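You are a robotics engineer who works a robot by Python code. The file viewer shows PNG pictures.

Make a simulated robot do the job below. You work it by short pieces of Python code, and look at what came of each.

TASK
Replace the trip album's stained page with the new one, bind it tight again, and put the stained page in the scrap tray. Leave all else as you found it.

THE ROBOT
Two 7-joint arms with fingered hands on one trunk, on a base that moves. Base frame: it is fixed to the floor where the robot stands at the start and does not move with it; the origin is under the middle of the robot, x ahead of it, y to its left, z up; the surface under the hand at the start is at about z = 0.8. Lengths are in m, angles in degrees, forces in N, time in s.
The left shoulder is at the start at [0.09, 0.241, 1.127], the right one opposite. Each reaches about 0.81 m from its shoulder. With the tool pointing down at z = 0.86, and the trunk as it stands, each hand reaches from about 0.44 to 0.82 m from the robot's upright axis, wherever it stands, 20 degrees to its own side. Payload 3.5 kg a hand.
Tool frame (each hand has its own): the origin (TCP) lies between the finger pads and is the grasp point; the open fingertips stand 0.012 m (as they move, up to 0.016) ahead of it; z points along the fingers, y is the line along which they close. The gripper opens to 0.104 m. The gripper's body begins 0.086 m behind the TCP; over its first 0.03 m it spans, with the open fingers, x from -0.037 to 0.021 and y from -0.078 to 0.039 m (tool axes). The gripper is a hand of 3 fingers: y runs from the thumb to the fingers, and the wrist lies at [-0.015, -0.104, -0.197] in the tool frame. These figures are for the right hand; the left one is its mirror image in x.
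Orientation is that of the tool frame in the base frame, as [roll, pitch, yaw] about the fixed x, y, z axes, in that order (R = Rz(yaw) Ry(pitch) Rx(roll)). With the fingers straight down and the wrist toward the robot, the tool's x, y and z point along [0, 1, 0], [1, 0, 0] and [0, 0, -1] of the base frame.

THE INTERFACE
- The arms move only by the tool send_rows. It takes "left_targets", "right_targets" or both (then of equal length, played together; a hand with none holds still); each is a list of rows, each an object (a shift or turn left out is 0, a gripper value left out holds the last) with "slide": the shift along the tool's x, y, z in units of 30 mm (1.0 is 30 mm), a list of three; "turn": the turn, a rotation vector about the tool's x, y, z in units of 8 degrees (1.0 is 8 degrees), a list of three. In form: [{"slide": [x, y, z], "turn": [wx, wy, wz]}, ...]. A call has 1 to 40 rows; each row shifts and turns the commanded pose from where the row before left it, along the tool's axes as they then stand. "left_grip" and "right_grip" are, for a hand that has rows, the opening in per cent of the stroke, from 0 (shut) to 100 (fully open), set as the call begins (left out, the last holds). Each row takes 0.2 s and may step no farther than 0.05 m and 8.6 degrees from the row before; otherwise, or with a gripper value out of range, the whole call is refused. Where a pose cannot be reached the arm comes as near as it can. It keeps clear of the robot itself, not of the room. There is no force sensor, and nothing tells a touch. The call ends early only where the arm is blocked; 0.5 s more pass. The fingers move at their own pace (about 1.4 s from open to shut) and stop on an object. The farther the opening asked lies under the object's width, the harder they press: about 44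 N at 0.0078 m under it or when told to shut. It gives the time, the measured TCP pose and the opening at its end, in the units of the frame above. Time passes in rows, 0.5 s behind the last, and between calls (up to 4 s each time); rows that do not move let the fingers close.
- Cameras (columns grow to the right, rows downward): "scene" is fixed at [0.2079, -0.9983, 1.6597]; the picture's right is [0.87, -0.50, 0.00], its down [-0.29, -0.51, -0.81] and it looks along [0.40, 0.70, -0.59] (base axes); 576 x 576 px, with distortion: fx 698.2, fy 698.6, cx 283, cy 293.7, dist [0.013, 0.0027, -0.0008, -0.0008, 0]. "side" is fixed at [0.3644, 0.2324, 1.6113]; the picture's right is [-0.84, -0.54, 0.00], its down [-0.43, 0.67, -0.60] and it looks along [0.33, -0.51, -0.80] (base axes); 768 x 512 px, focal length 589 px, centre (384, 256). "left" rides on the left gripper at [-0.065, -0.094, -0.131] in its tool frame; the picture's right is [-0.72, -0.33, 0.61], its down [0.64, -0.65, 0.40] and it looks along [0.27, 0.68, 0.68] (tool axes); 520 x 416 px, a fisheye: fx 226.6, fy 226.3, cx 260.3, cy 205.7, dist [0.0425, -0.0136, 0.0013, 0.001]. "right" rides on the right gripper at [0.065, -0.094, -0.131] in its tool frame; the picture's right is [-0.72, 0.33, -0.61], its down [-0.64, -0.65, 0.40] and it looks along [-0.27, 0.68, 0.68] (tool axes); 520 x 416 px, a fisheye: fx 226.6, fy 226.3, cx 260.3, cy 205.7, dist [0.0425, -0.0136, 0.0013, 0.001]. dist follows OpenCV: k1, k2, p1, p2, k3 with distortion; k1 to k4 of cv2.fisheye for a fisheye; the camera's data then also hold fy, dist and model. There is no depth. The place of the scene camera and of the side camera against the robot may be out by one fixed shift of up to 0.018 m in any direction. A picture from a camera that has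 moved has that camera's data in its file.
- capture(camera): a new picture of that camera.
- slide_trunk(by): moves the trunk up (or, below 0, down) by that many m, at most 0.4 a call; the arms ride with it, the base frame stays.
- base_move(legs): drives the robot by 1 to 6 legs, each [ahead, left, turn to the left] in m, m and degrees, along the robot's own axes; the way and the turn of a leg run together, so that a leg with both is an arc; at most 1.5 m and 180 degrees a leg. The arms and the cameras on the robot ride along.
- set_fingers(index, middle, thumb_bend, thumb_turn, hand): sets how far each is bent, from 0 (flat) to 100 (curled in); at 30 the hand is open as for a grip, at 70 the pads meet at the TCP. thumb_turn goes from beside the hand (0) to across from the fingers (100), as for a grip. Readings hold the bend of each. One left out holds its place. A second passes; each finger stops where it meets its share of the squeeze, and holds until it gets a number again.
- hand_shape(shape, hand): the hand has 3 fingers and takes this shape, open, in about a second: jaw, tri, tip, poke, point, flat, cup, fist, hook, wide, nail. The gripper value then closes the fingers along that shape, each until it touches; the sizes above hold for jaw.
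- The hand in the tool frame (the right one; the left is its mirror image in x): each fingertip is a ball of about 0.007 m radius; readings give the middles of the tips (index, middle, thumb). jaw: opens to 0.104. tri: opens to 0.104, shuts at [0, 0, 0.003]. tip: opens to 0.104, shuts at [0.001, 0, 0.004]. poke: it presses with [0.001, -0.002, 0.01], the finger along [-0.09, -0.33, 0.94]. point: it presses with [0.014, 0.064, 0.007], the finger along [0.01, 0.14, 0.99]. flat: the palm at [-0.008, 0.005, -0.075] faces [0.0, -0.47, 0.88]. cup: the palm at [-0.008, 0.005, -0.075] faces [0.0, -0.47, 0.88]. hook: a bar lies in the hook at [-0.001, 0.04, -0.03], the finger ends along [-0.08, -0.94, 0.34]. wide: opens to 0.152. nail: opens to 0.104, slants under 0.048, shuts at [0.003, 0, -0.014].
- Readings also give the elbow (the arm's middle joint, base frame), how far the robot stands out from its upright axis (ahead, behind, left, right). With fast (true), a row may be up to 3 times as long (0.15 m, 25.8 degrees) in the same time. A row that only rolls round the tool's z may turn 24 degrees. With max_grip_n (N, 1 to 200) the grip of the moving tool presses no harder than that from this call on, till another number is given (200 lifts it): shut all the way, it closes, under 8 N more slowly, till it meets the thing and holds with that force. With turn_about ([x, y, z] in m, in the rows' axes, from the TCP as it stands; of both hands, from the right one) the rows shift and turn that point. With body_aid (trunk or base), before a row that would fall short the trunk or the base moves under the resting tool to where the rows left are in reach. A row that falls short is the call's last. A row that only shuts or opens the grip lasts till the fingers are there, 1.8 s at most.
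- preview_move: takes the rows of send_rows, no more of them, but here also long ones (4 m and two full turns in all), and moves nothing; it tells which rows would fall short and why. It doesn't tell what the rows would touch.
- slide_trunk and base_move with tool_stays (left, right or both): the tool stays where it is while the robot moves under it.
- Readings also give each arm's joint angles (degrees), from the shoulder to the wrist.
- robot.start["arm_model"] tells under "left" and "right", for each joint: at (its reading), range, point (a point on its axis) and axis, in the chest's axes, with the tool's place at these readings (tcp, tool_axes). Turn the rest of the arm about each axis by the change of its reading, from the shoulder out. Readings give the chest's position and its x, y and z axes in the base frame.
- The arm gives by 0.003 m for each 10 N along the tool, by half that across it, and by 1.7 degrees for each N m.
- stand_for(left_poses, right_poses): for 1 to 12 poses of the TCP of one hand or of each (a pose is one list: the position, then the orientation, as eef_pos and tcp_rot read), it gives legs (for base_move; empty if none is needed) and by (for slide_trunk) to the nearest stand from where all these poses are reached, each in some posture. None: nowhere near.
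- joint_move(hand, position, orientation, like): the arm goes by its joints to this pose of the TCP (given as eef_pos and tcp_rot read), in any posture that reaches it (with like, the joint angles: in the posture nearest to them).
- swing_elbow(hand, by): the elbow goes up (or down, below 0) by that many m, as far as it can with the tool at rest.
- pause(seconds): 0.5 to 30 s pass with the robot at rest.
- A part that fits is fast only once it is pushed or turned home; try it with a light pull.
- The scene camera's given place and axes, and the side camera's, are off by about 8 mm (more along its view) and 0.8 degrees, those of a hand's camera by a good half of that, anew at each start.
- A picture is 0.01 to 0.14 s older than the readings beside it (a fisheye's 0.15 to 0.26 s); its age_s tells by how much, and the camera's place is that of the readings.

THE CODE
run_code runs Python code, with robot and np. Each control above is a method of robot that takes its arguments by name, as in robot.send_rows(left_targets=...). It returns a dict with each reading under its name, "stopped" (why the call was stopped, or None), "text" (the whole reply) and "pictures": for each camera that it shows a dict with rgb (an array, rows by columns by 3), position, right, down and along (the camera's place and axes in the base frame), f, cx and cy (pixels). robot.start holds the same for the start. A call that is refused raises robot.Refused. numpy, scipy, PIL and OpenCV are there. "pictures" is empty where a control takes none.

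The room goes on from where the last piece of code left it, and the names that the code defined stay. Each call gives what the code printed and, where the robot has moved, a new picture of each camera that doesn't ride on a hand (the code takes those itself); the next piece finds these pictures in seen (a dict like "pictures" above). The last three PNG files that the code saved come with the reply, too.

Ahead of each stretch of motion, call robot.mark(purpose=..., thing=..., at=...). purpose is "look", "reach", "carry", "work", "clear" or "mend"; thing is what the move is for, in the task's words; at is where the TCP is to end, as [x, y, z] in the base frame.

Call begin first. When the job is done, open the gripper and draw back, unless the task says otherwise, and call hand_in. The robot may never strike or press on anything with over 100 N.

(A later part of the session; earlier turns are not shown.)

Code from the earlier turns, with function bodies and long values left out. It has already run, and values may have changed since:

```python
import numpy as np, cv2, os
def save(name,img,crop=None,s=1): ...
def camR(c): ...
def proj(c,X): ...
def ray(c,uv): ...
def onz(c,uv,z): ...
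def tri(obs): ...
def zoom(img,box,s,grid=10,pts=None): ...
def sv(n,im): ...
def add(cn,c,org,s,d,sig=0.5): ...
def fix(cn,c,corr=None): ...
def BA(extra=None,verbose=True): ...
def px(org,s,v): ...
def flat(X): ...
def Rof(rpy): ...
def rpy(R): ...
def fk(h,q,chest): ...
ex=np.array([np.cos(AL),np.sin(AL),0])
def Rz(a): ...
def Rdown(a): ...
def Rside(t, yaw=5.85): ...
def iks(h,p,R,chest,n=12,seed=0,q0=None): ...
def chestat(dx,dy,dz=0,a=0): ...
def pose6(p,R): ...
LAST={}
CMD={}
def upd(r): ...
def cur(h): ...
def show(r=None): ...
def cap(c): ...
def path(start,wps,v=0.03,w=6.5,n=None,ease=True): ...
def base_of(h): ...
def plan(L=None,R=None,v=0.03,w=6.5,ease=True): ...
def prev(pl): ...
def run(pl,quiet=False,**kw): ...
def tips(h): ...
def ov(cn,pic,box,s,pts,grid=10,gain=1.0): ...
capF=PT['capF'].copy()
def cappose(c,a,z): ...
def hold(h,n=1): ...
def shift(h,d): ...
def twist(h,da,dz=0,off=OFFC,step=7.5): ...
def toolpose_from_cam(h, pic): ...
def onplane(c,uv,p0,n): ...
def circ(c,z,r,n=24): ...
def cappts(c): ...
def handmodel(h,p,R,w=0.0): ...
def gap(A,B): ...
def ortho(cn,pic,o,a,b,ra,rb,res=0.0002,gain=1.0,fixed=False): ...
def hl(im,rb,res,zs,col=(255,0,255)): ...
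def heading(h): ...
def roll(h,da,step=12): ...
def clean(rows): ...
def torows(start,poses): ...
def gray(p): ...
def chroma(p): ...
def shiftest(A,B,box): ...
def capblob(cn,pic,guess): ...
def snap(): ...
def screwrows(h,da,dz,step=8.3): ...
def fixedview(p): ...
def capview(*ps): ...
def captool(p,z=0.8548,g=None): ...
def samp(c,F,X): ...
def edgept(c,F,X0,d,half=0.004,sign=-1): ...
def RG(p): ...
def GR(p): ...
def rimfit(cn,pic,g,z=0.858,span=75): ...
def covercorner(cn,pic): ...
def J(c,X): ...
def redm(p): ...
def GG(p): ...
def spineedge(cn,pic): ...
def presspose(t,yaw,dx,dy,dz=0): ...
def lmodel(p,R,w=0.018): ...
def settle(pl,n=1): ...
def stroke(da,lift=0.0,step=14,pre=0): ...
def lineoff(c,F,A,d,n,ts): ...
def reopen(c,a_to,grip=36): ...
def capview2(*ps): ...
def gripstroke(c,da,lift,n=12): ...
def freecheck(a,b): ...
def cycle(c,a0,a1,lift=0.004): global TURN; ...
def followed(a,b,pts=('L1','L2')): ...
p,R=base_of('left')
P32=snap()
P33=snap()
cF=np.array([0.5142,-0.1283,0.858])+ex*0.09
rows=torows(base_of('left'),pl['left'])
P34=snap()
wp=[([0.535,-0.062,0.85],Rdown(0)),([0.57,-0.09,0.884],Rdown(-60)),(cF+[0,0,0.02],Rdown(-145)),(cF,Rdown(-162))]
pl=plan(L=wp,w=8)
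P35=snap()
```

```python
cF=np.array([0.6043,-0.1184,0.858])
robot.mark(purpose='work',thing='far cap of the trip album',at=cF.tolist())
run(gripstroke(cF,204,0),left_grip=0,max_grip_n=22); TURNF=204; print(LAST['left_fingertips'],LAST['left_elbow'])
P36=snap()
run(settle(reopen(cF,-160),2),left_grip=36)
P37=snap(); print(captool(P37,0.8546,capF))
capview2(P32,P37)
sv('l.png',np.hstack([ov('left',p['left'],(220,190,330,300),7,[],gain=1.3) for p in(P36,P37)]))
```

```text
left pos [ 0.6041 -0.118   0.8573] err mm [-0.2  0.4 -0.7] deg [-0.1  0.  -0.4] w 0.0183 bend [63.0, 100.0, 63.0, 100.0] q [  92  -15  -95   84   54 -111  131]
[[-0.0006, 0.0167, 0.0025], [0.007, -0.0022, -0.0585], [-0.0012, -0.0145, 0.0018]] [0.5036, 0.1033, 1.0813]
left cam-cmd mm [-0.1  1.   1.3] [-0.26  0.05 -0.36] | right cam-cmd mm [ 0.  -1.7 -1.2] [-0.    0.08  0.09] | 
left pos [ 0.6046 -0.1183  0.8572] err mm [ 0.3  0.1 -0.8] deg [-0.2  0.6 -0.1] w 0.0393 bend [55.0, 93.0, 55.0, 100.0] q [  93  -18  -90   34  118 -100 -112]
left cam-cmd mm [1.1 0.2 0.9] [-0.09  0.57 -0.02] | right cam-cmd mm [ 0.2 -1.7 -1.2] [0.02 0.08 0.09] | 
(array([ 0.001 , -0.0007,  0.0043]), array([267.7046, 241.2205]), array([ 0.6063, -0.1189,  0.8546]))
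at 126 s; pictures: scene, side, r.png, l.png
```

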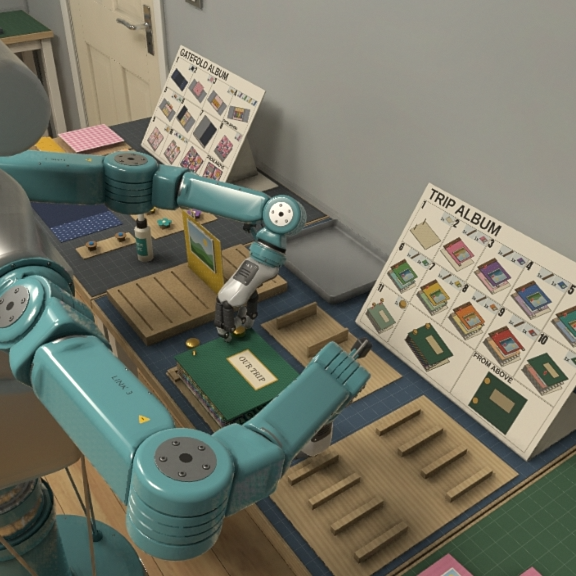

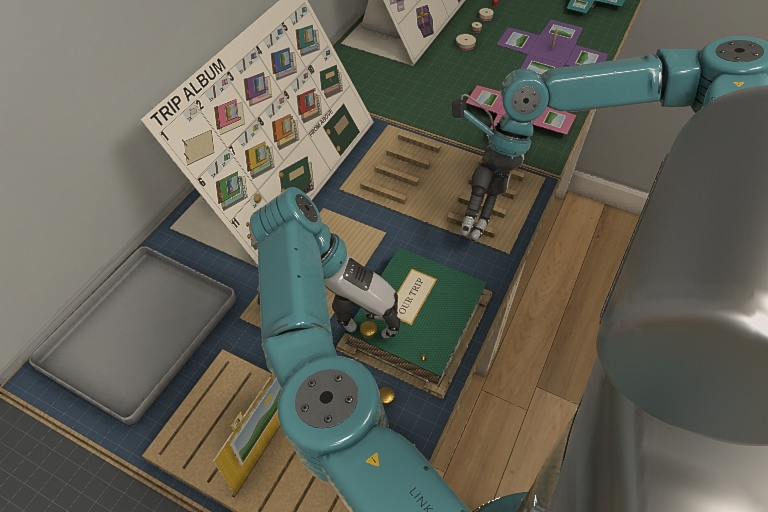

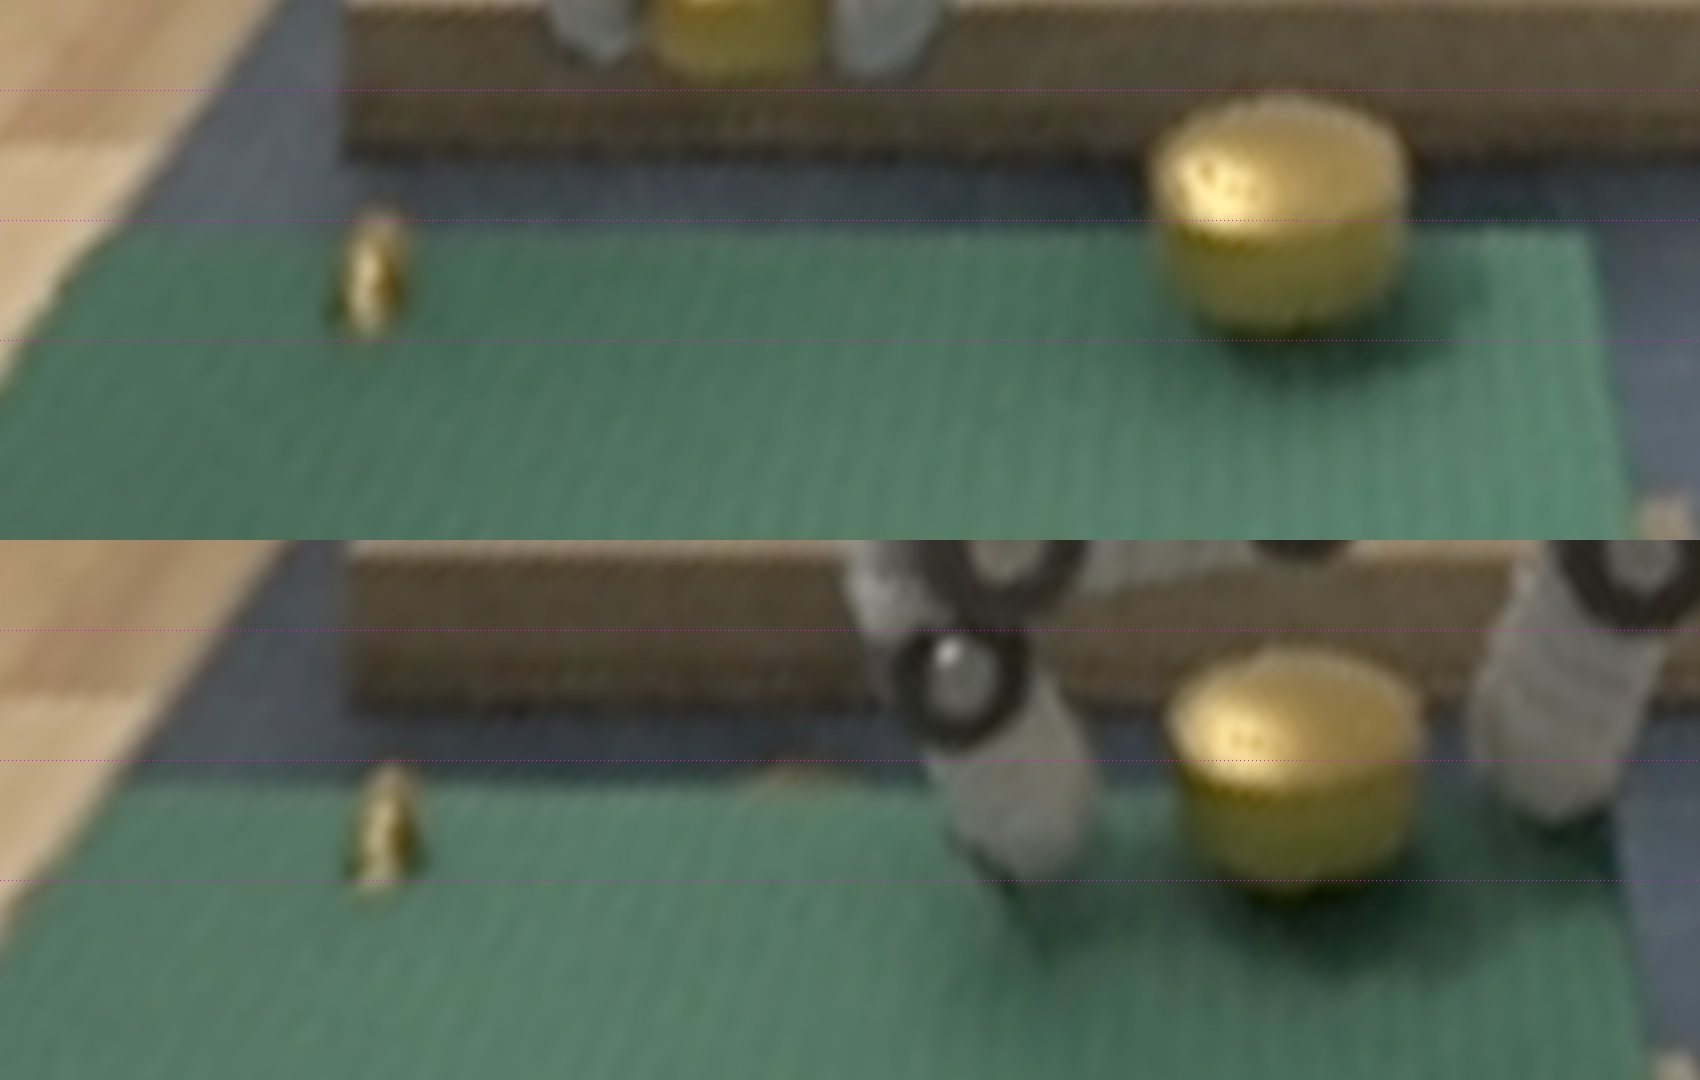

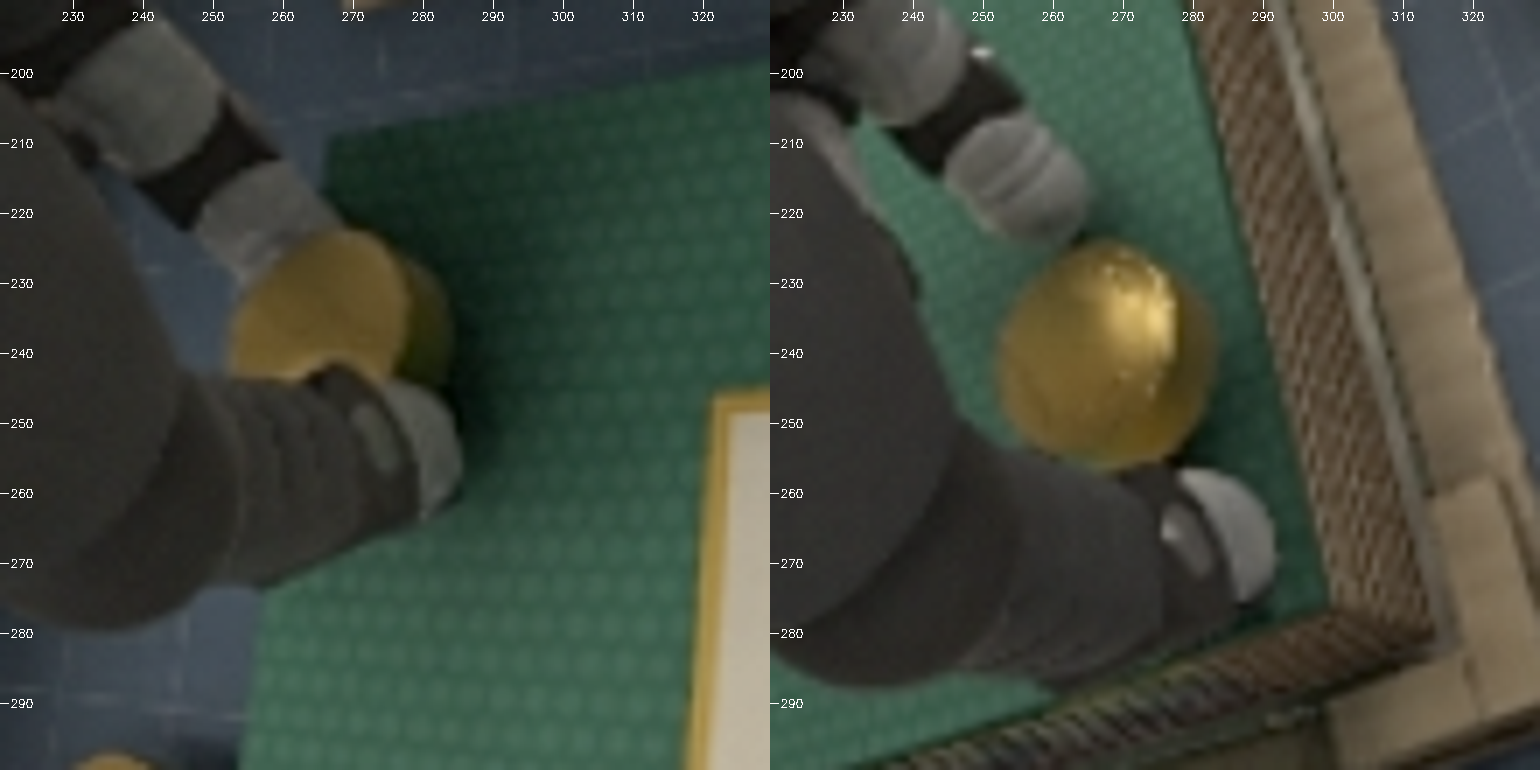

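```python
cF=np.array([0.6045,-0.1188,0.858])
for i in range(6):
    cF=cF+[0,0,0.0004]
    last=i==5
    if last: A_=snap()
    pl=gripstroke(cF,205,0.005 if last else 0)
    run(settle(pl,2) if last else pl,left_grip=0,max_grip_n=12); TURNF+=205
    t=np.array(LAST['left_fingertips']); print(TURNF,t[0],t[2])
    if abs(t[0,0])>0.005 or abs(t[2,0])>0.005 or LAST['left_width']<0.012: print('check grip'); break
    if not last: run(settle(reopen(cF,-160),1 if i==4 else 0),left_grip=36,quiet=True)
B_=snap(); print('album rose',followed(A_,B_))
capview2(P37,A_,B_)
```

```text
left pos [ 0.6051 -0.1184  0.858 ] err mm [ 0.6  0.4 -0.4] deg [-0.2 -0.2 -0.3] w 0.0198 bend [63.0, 100.0, 63.0, 100.0] q [  91  -16  -95   82   54 -113  132]
409 [-0.0014  0.0156  0.0044] [ 0.0001 -0.0165  0.0034]
left pos [ 0.605  -0.1183  0.8584] err mm [ 0.5  0.5 -0.4] deg [ 0.1  0.3 -0.1] w 0.0183 bend [63.0, 100.0, 63.0, 100.0] q [  91  -16  -94   81   54 -114  131]
614 [-0.0003  0.016   0.0041] [-0.0014 -0.0169  0.003 ]
left pos [ 0.6061 -0.1179  0.8593] err mm [1.6 0.9 0.1] deg [-0.1 -0.2 -0.4] w 0.0179 bend [63.0, 100.0, 62.0, 100.0] q [  90  -16  -94   81   52 -114  131]
819 [-0.0016  0.0154  0.0045] [-0.0013 -0.0176  0.003 ]
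left pos [ 0.606  -0.117   0.8605] err mm [1.5 1.8 0.9] deg [ 0.1 -0.1 -0. ] w 0.0177 bend [64.0, 100.0, 62.0, 100.0] q [  90  -16  -93   81   52 -114  131]
1024 [-0.0009  0.0138  0.0037] [-0.0006 -0.0183  0.0028]
left pos [ 0.6042 -0.1175  0.8587] err mm [-0.3  1.3 -1.3] deg [-0.1  0.1 -0.2] w 0.0185 bend [63.0, 100.0, 62.0, 100.0] q [  89  -16  -92   82   51 -115  130]
1229 [-0.0001  0.0157  0.0039] [-0.0016 -0.0182  0.0031]
left cam-cmd mm [1.  0.6 0.6] [-0.05  0.5   0.16] | right cam-cmd mm [ 0.1 -1.9 -1.3] [0.03 0.08 0.09] | 
left pos [ 0.6037 -0.1185  0.8636] err mm [-0.8  0.3 -1.8] deg [ 0.1  0.3 -0.2] w 0.0187 bend [63.0, 100.0, 63.0, 100.0] q [  91  -16  -94   81   54 -114  131]
1434 [-0.0001  0.0161  0.0042] [-0.0003 -0.0179  0.0028]
left cam-cmd mm [ 0.6  1.2 -0.4] [ 0.21  0.34 -0.21] | right cam-cmd mm [ 0.5 -2.7 -2.5] [0.   0.19 0.12] | 
album rose 1.9037315382106217
at 176 s; pictures: scene, side, r.png
```

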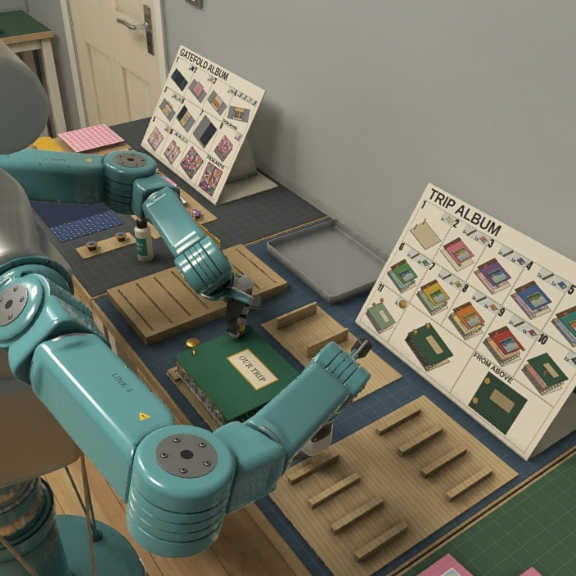

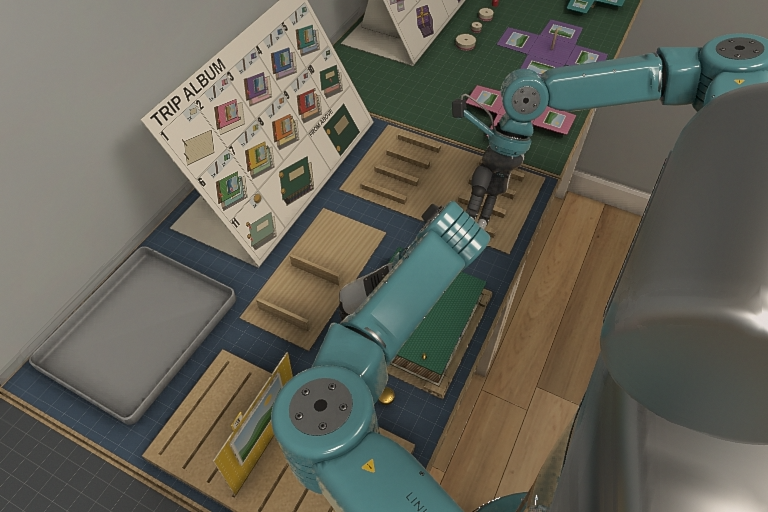

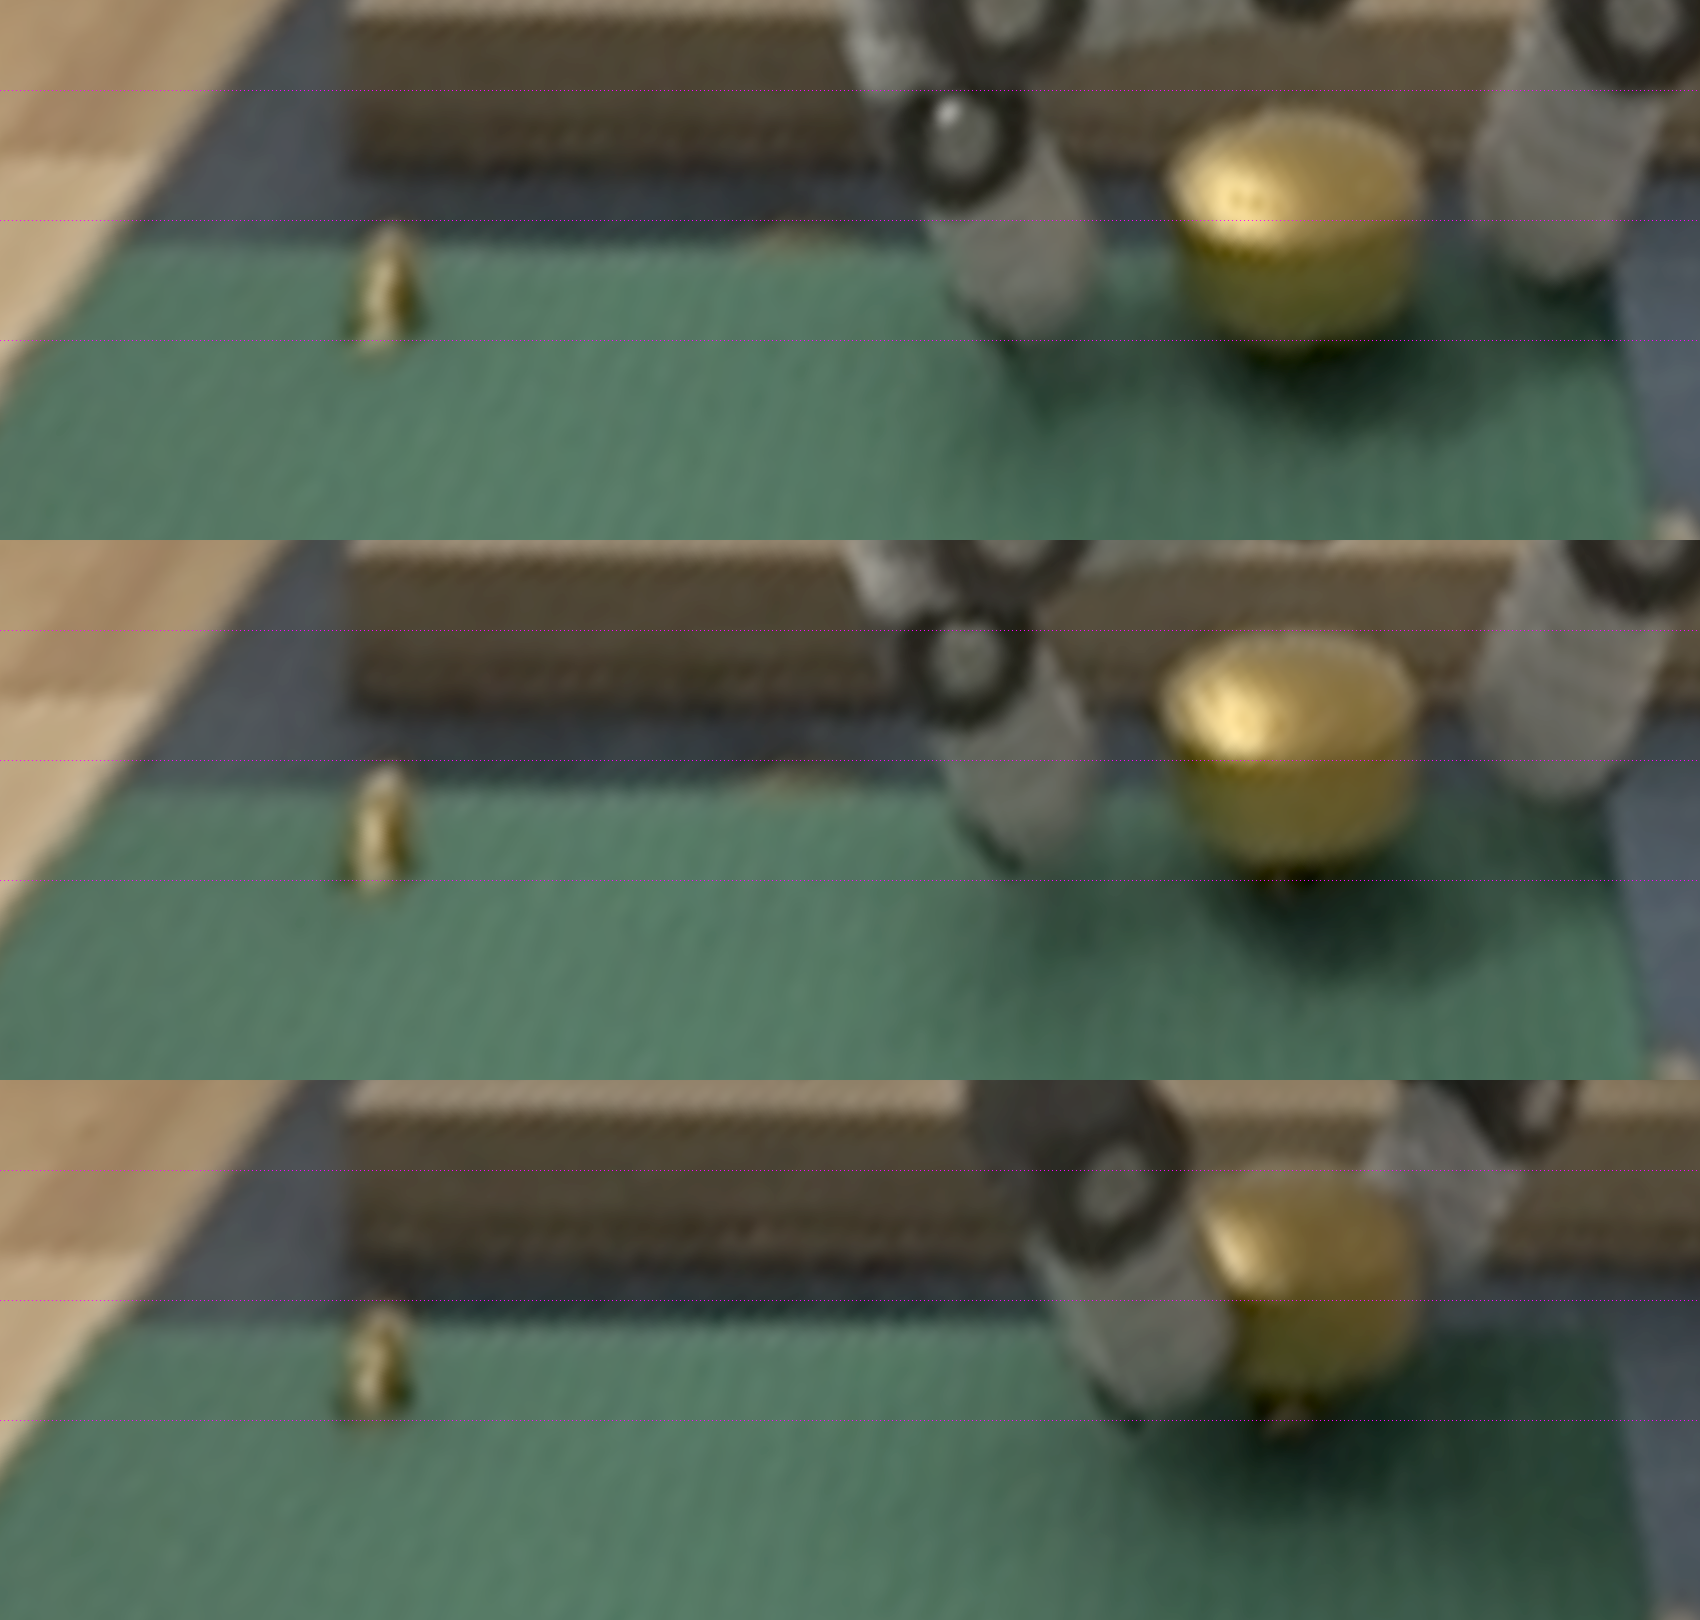

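```python
cF=cF+[0,0,0.0003]
run(settle(reopen(cF,-135),1),left_grip=36,quiet=True)
A_=snap()
run(settle(gripstroke(cF,135,0.005),2),left_grip=0,max_grip_n=12); TURNF+=135
B_=snap(); print(TURNF,'album rose',followed(A_,B_),LAST['left_fingertips'])
capview2(A_,B_)
```

```text
left cam-cmd mm [1.3 0.9 0.3] [ 0.13  0.32 -0.18] | right cam-cmd mm [ 0.3 -2.7 -2.6] [-0.01  0.2   0.13] | 
left pos [ 0.6052 -0.1184  0.865 ] err mm [ 0.7  0.4 -0.7] deg [-0.2  0.2 -0.2] w 0.0163 bend [63.0, 100.0, 62.0, 100.0] q [ 98  -1 -99 103  48 -88 102]
left cam-cmd mm [ 0.7  0.1 -0.2] [-0.24  0.24 -0.33] | right cam-cmd mm [ 0.3 -2.6 -2.5] [-0.01  0.19  0.13] | 
1569 album rose 0.332131456152011 [[-0.0003, 0.0157, 0.0038], [0.0099, -0.0021, -0.0585], [-0.0016, -0.0171, 0.0027]]
at 184 s; pictures: scene, side, r.png
```

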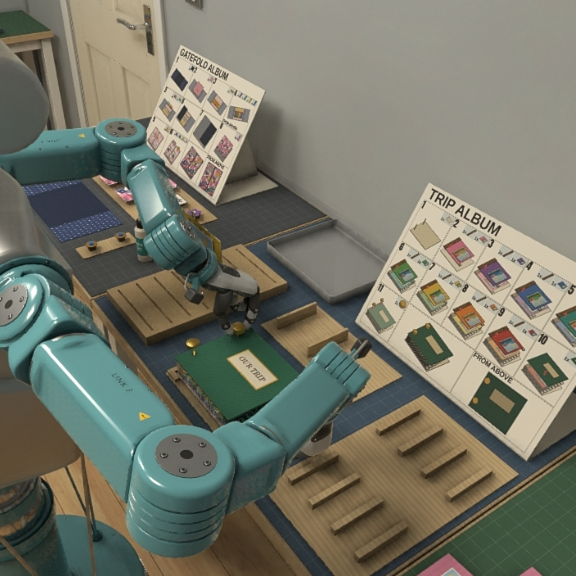

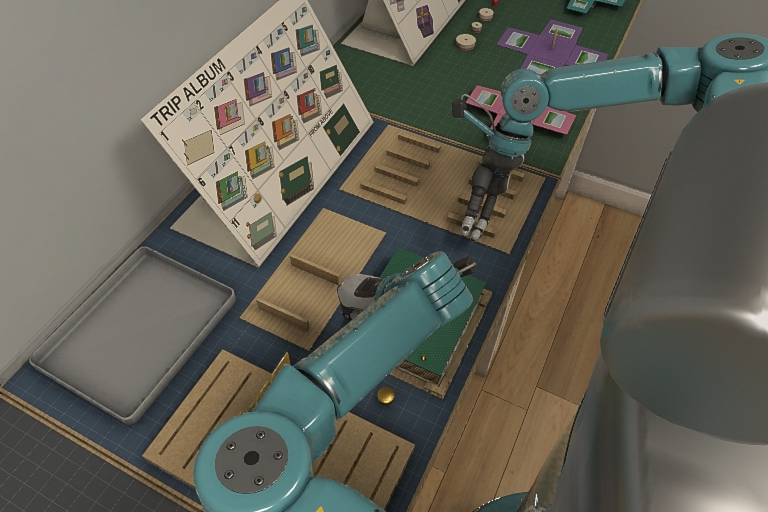

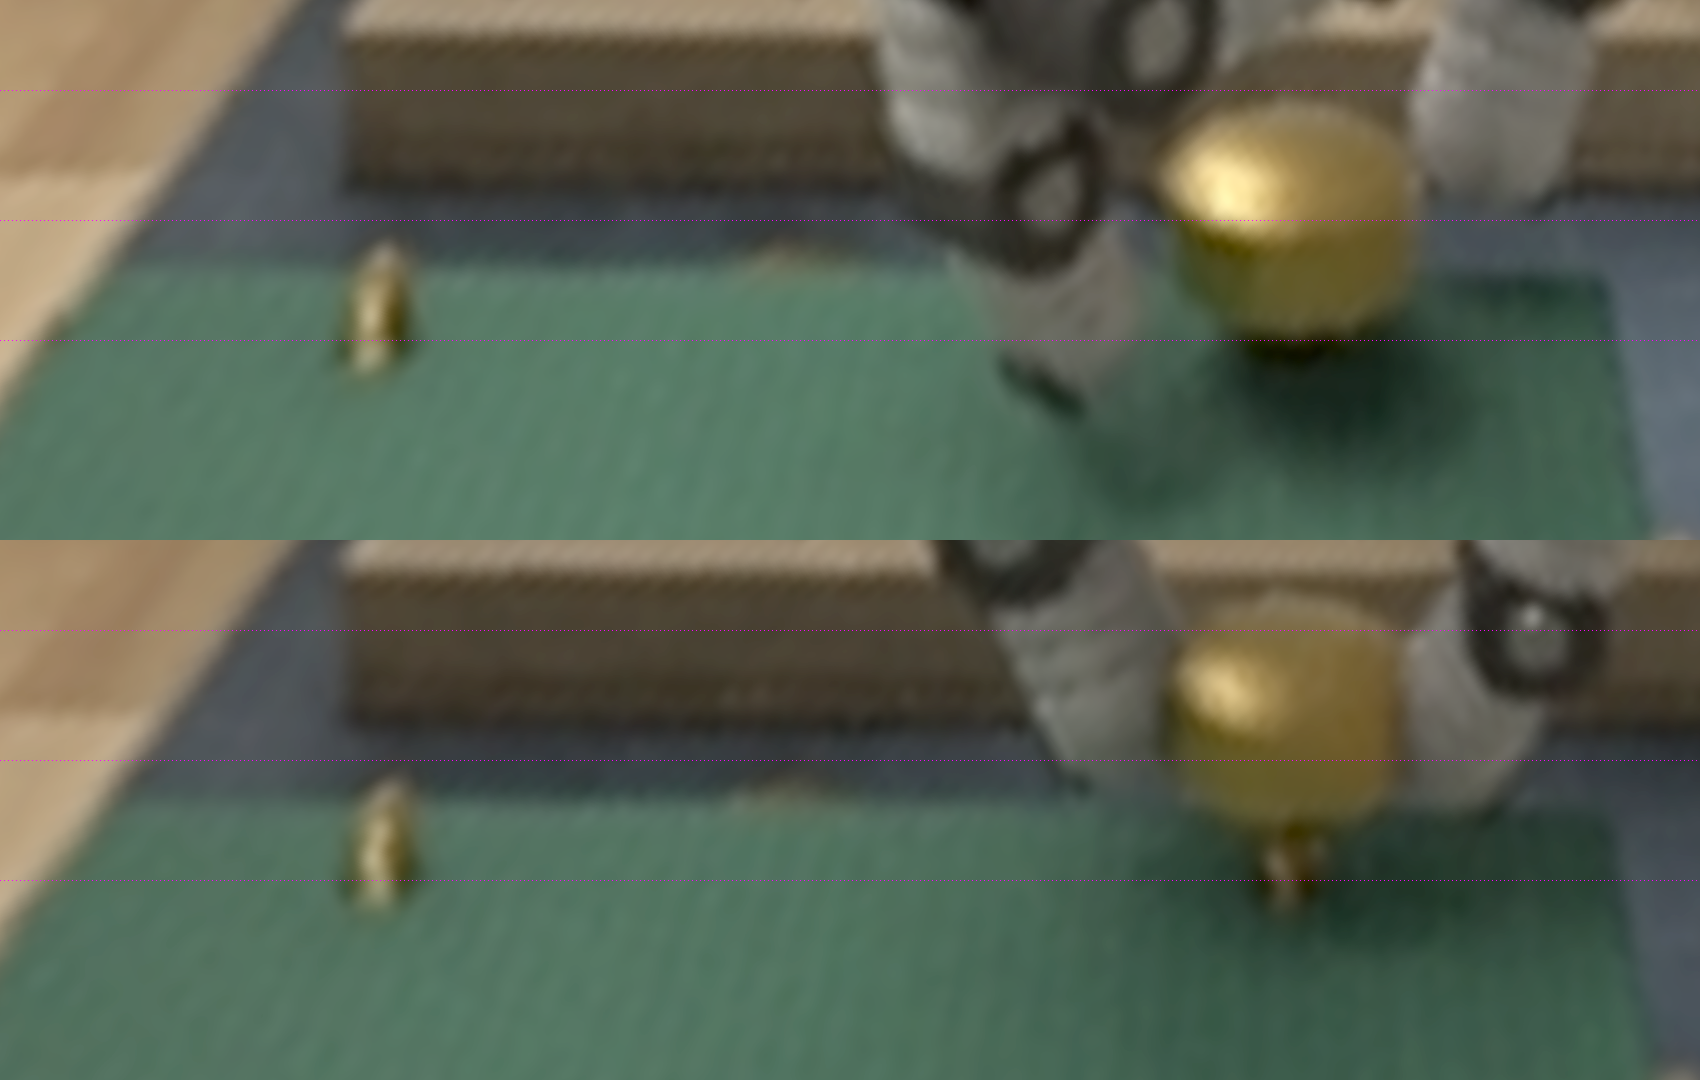

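```python
p,R=base_of('left')
robot.mark(purpose='carry',thing='far cap of the trip album',at=[0.59,-0.057,0.812])
pl=plan(L=[(p+[0,0,0.016],R),([0.594,-0.07,0.878],Rdown(0)),([0.59,-0.057,0.845],Rdown(0))],v=0.018)
old=CMD['left']; CMD['left']=pl['left'][-1]; pl2=plan(L=[([0.59,-0.057,0.818],Rdown(0)),([0.59,-0.057,0.8118],Rdown(0))],v=0.009); CMD['left']=old
run({'left':pl['left']+pl2['left']})
robot.mark(purpose='clear',thing='far cap of the trip album',at=[0.56,-0.06,0.895])
run(hold('left'),left_grip=36)
P38=snap()
waitL=(np.array([0.555,-0.055,0.895]),Rdown(-84.15))
run(plan(L=[([0.59,-0.057,0.85],Rdown(0)),([0.575,-0.056,0.885],Rdown(-35)),waitL],w=8))
r=upd(robot.hand_shape(shape='nail',hand='left')); print(LAST['left_fingertips'],LAST['left_width'])
P39=snap()
sv('l.png',ov('left',P39['left'],(130,120,430,416),5,[],gain=1.3))
sv('r.png',ov('right',P39['right'],(100,170,300,370),8,[],gain=2.0))
sv('s.png',ov('scene',P39['scene'],(160,310,330,450),8,[],gain=1.6))
```

```text
left pos [ 0.5914 -0.0557  0.8131] err mm [1.4 1.3 1.3] deg [-0.1  0.1 -0.4] w 0.0176 bend [64.0, 100.0, 62.0, 100.0] q [  93   10 -106  113   39  -85  106]
left pos [ 0.591  -0.0555  0.8126] err mm [1.  1.5 0.8] deg [-0.1  0.2 -0.4] w 0.0354 bend [58.0, 94.0, 59.0, 100.0] q [  93   10 -106  113   39  -85  106]
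left cam-cmd mm [0.5 1.5 0. ] [-0.07  0.2  -0.23] | right cam-cmd mm [ 0.4 -2.7 -2.5] [0.01 0.19 0.11] | 
left pos [ 0.5559 -0.0556  0.8946] err mm [ 0.9 -0.6 -0.4] deg [-0.2  0.1 -0.3] w 0.0358 bend [54.0, 93.0, 56.0, 100.0] q [ 107   26 -103  112   96  -41   -7]
[[-0.0006, 0.0576, 0.0023], [0.0087, -0.0035, -0.0462], [-0.0002, -0.0577, 0.0028]] 0.0928
left cam-cmd mm [ 2.3 -0.3  1.3] [-0.05  0.03 -0.24] | right cam-cmd mm [ 0.3 -2.7 -2.5] [0.01 0.18 0.11] |
at 192 s; pictures: scene, side, l.png, r.png, s.png
```

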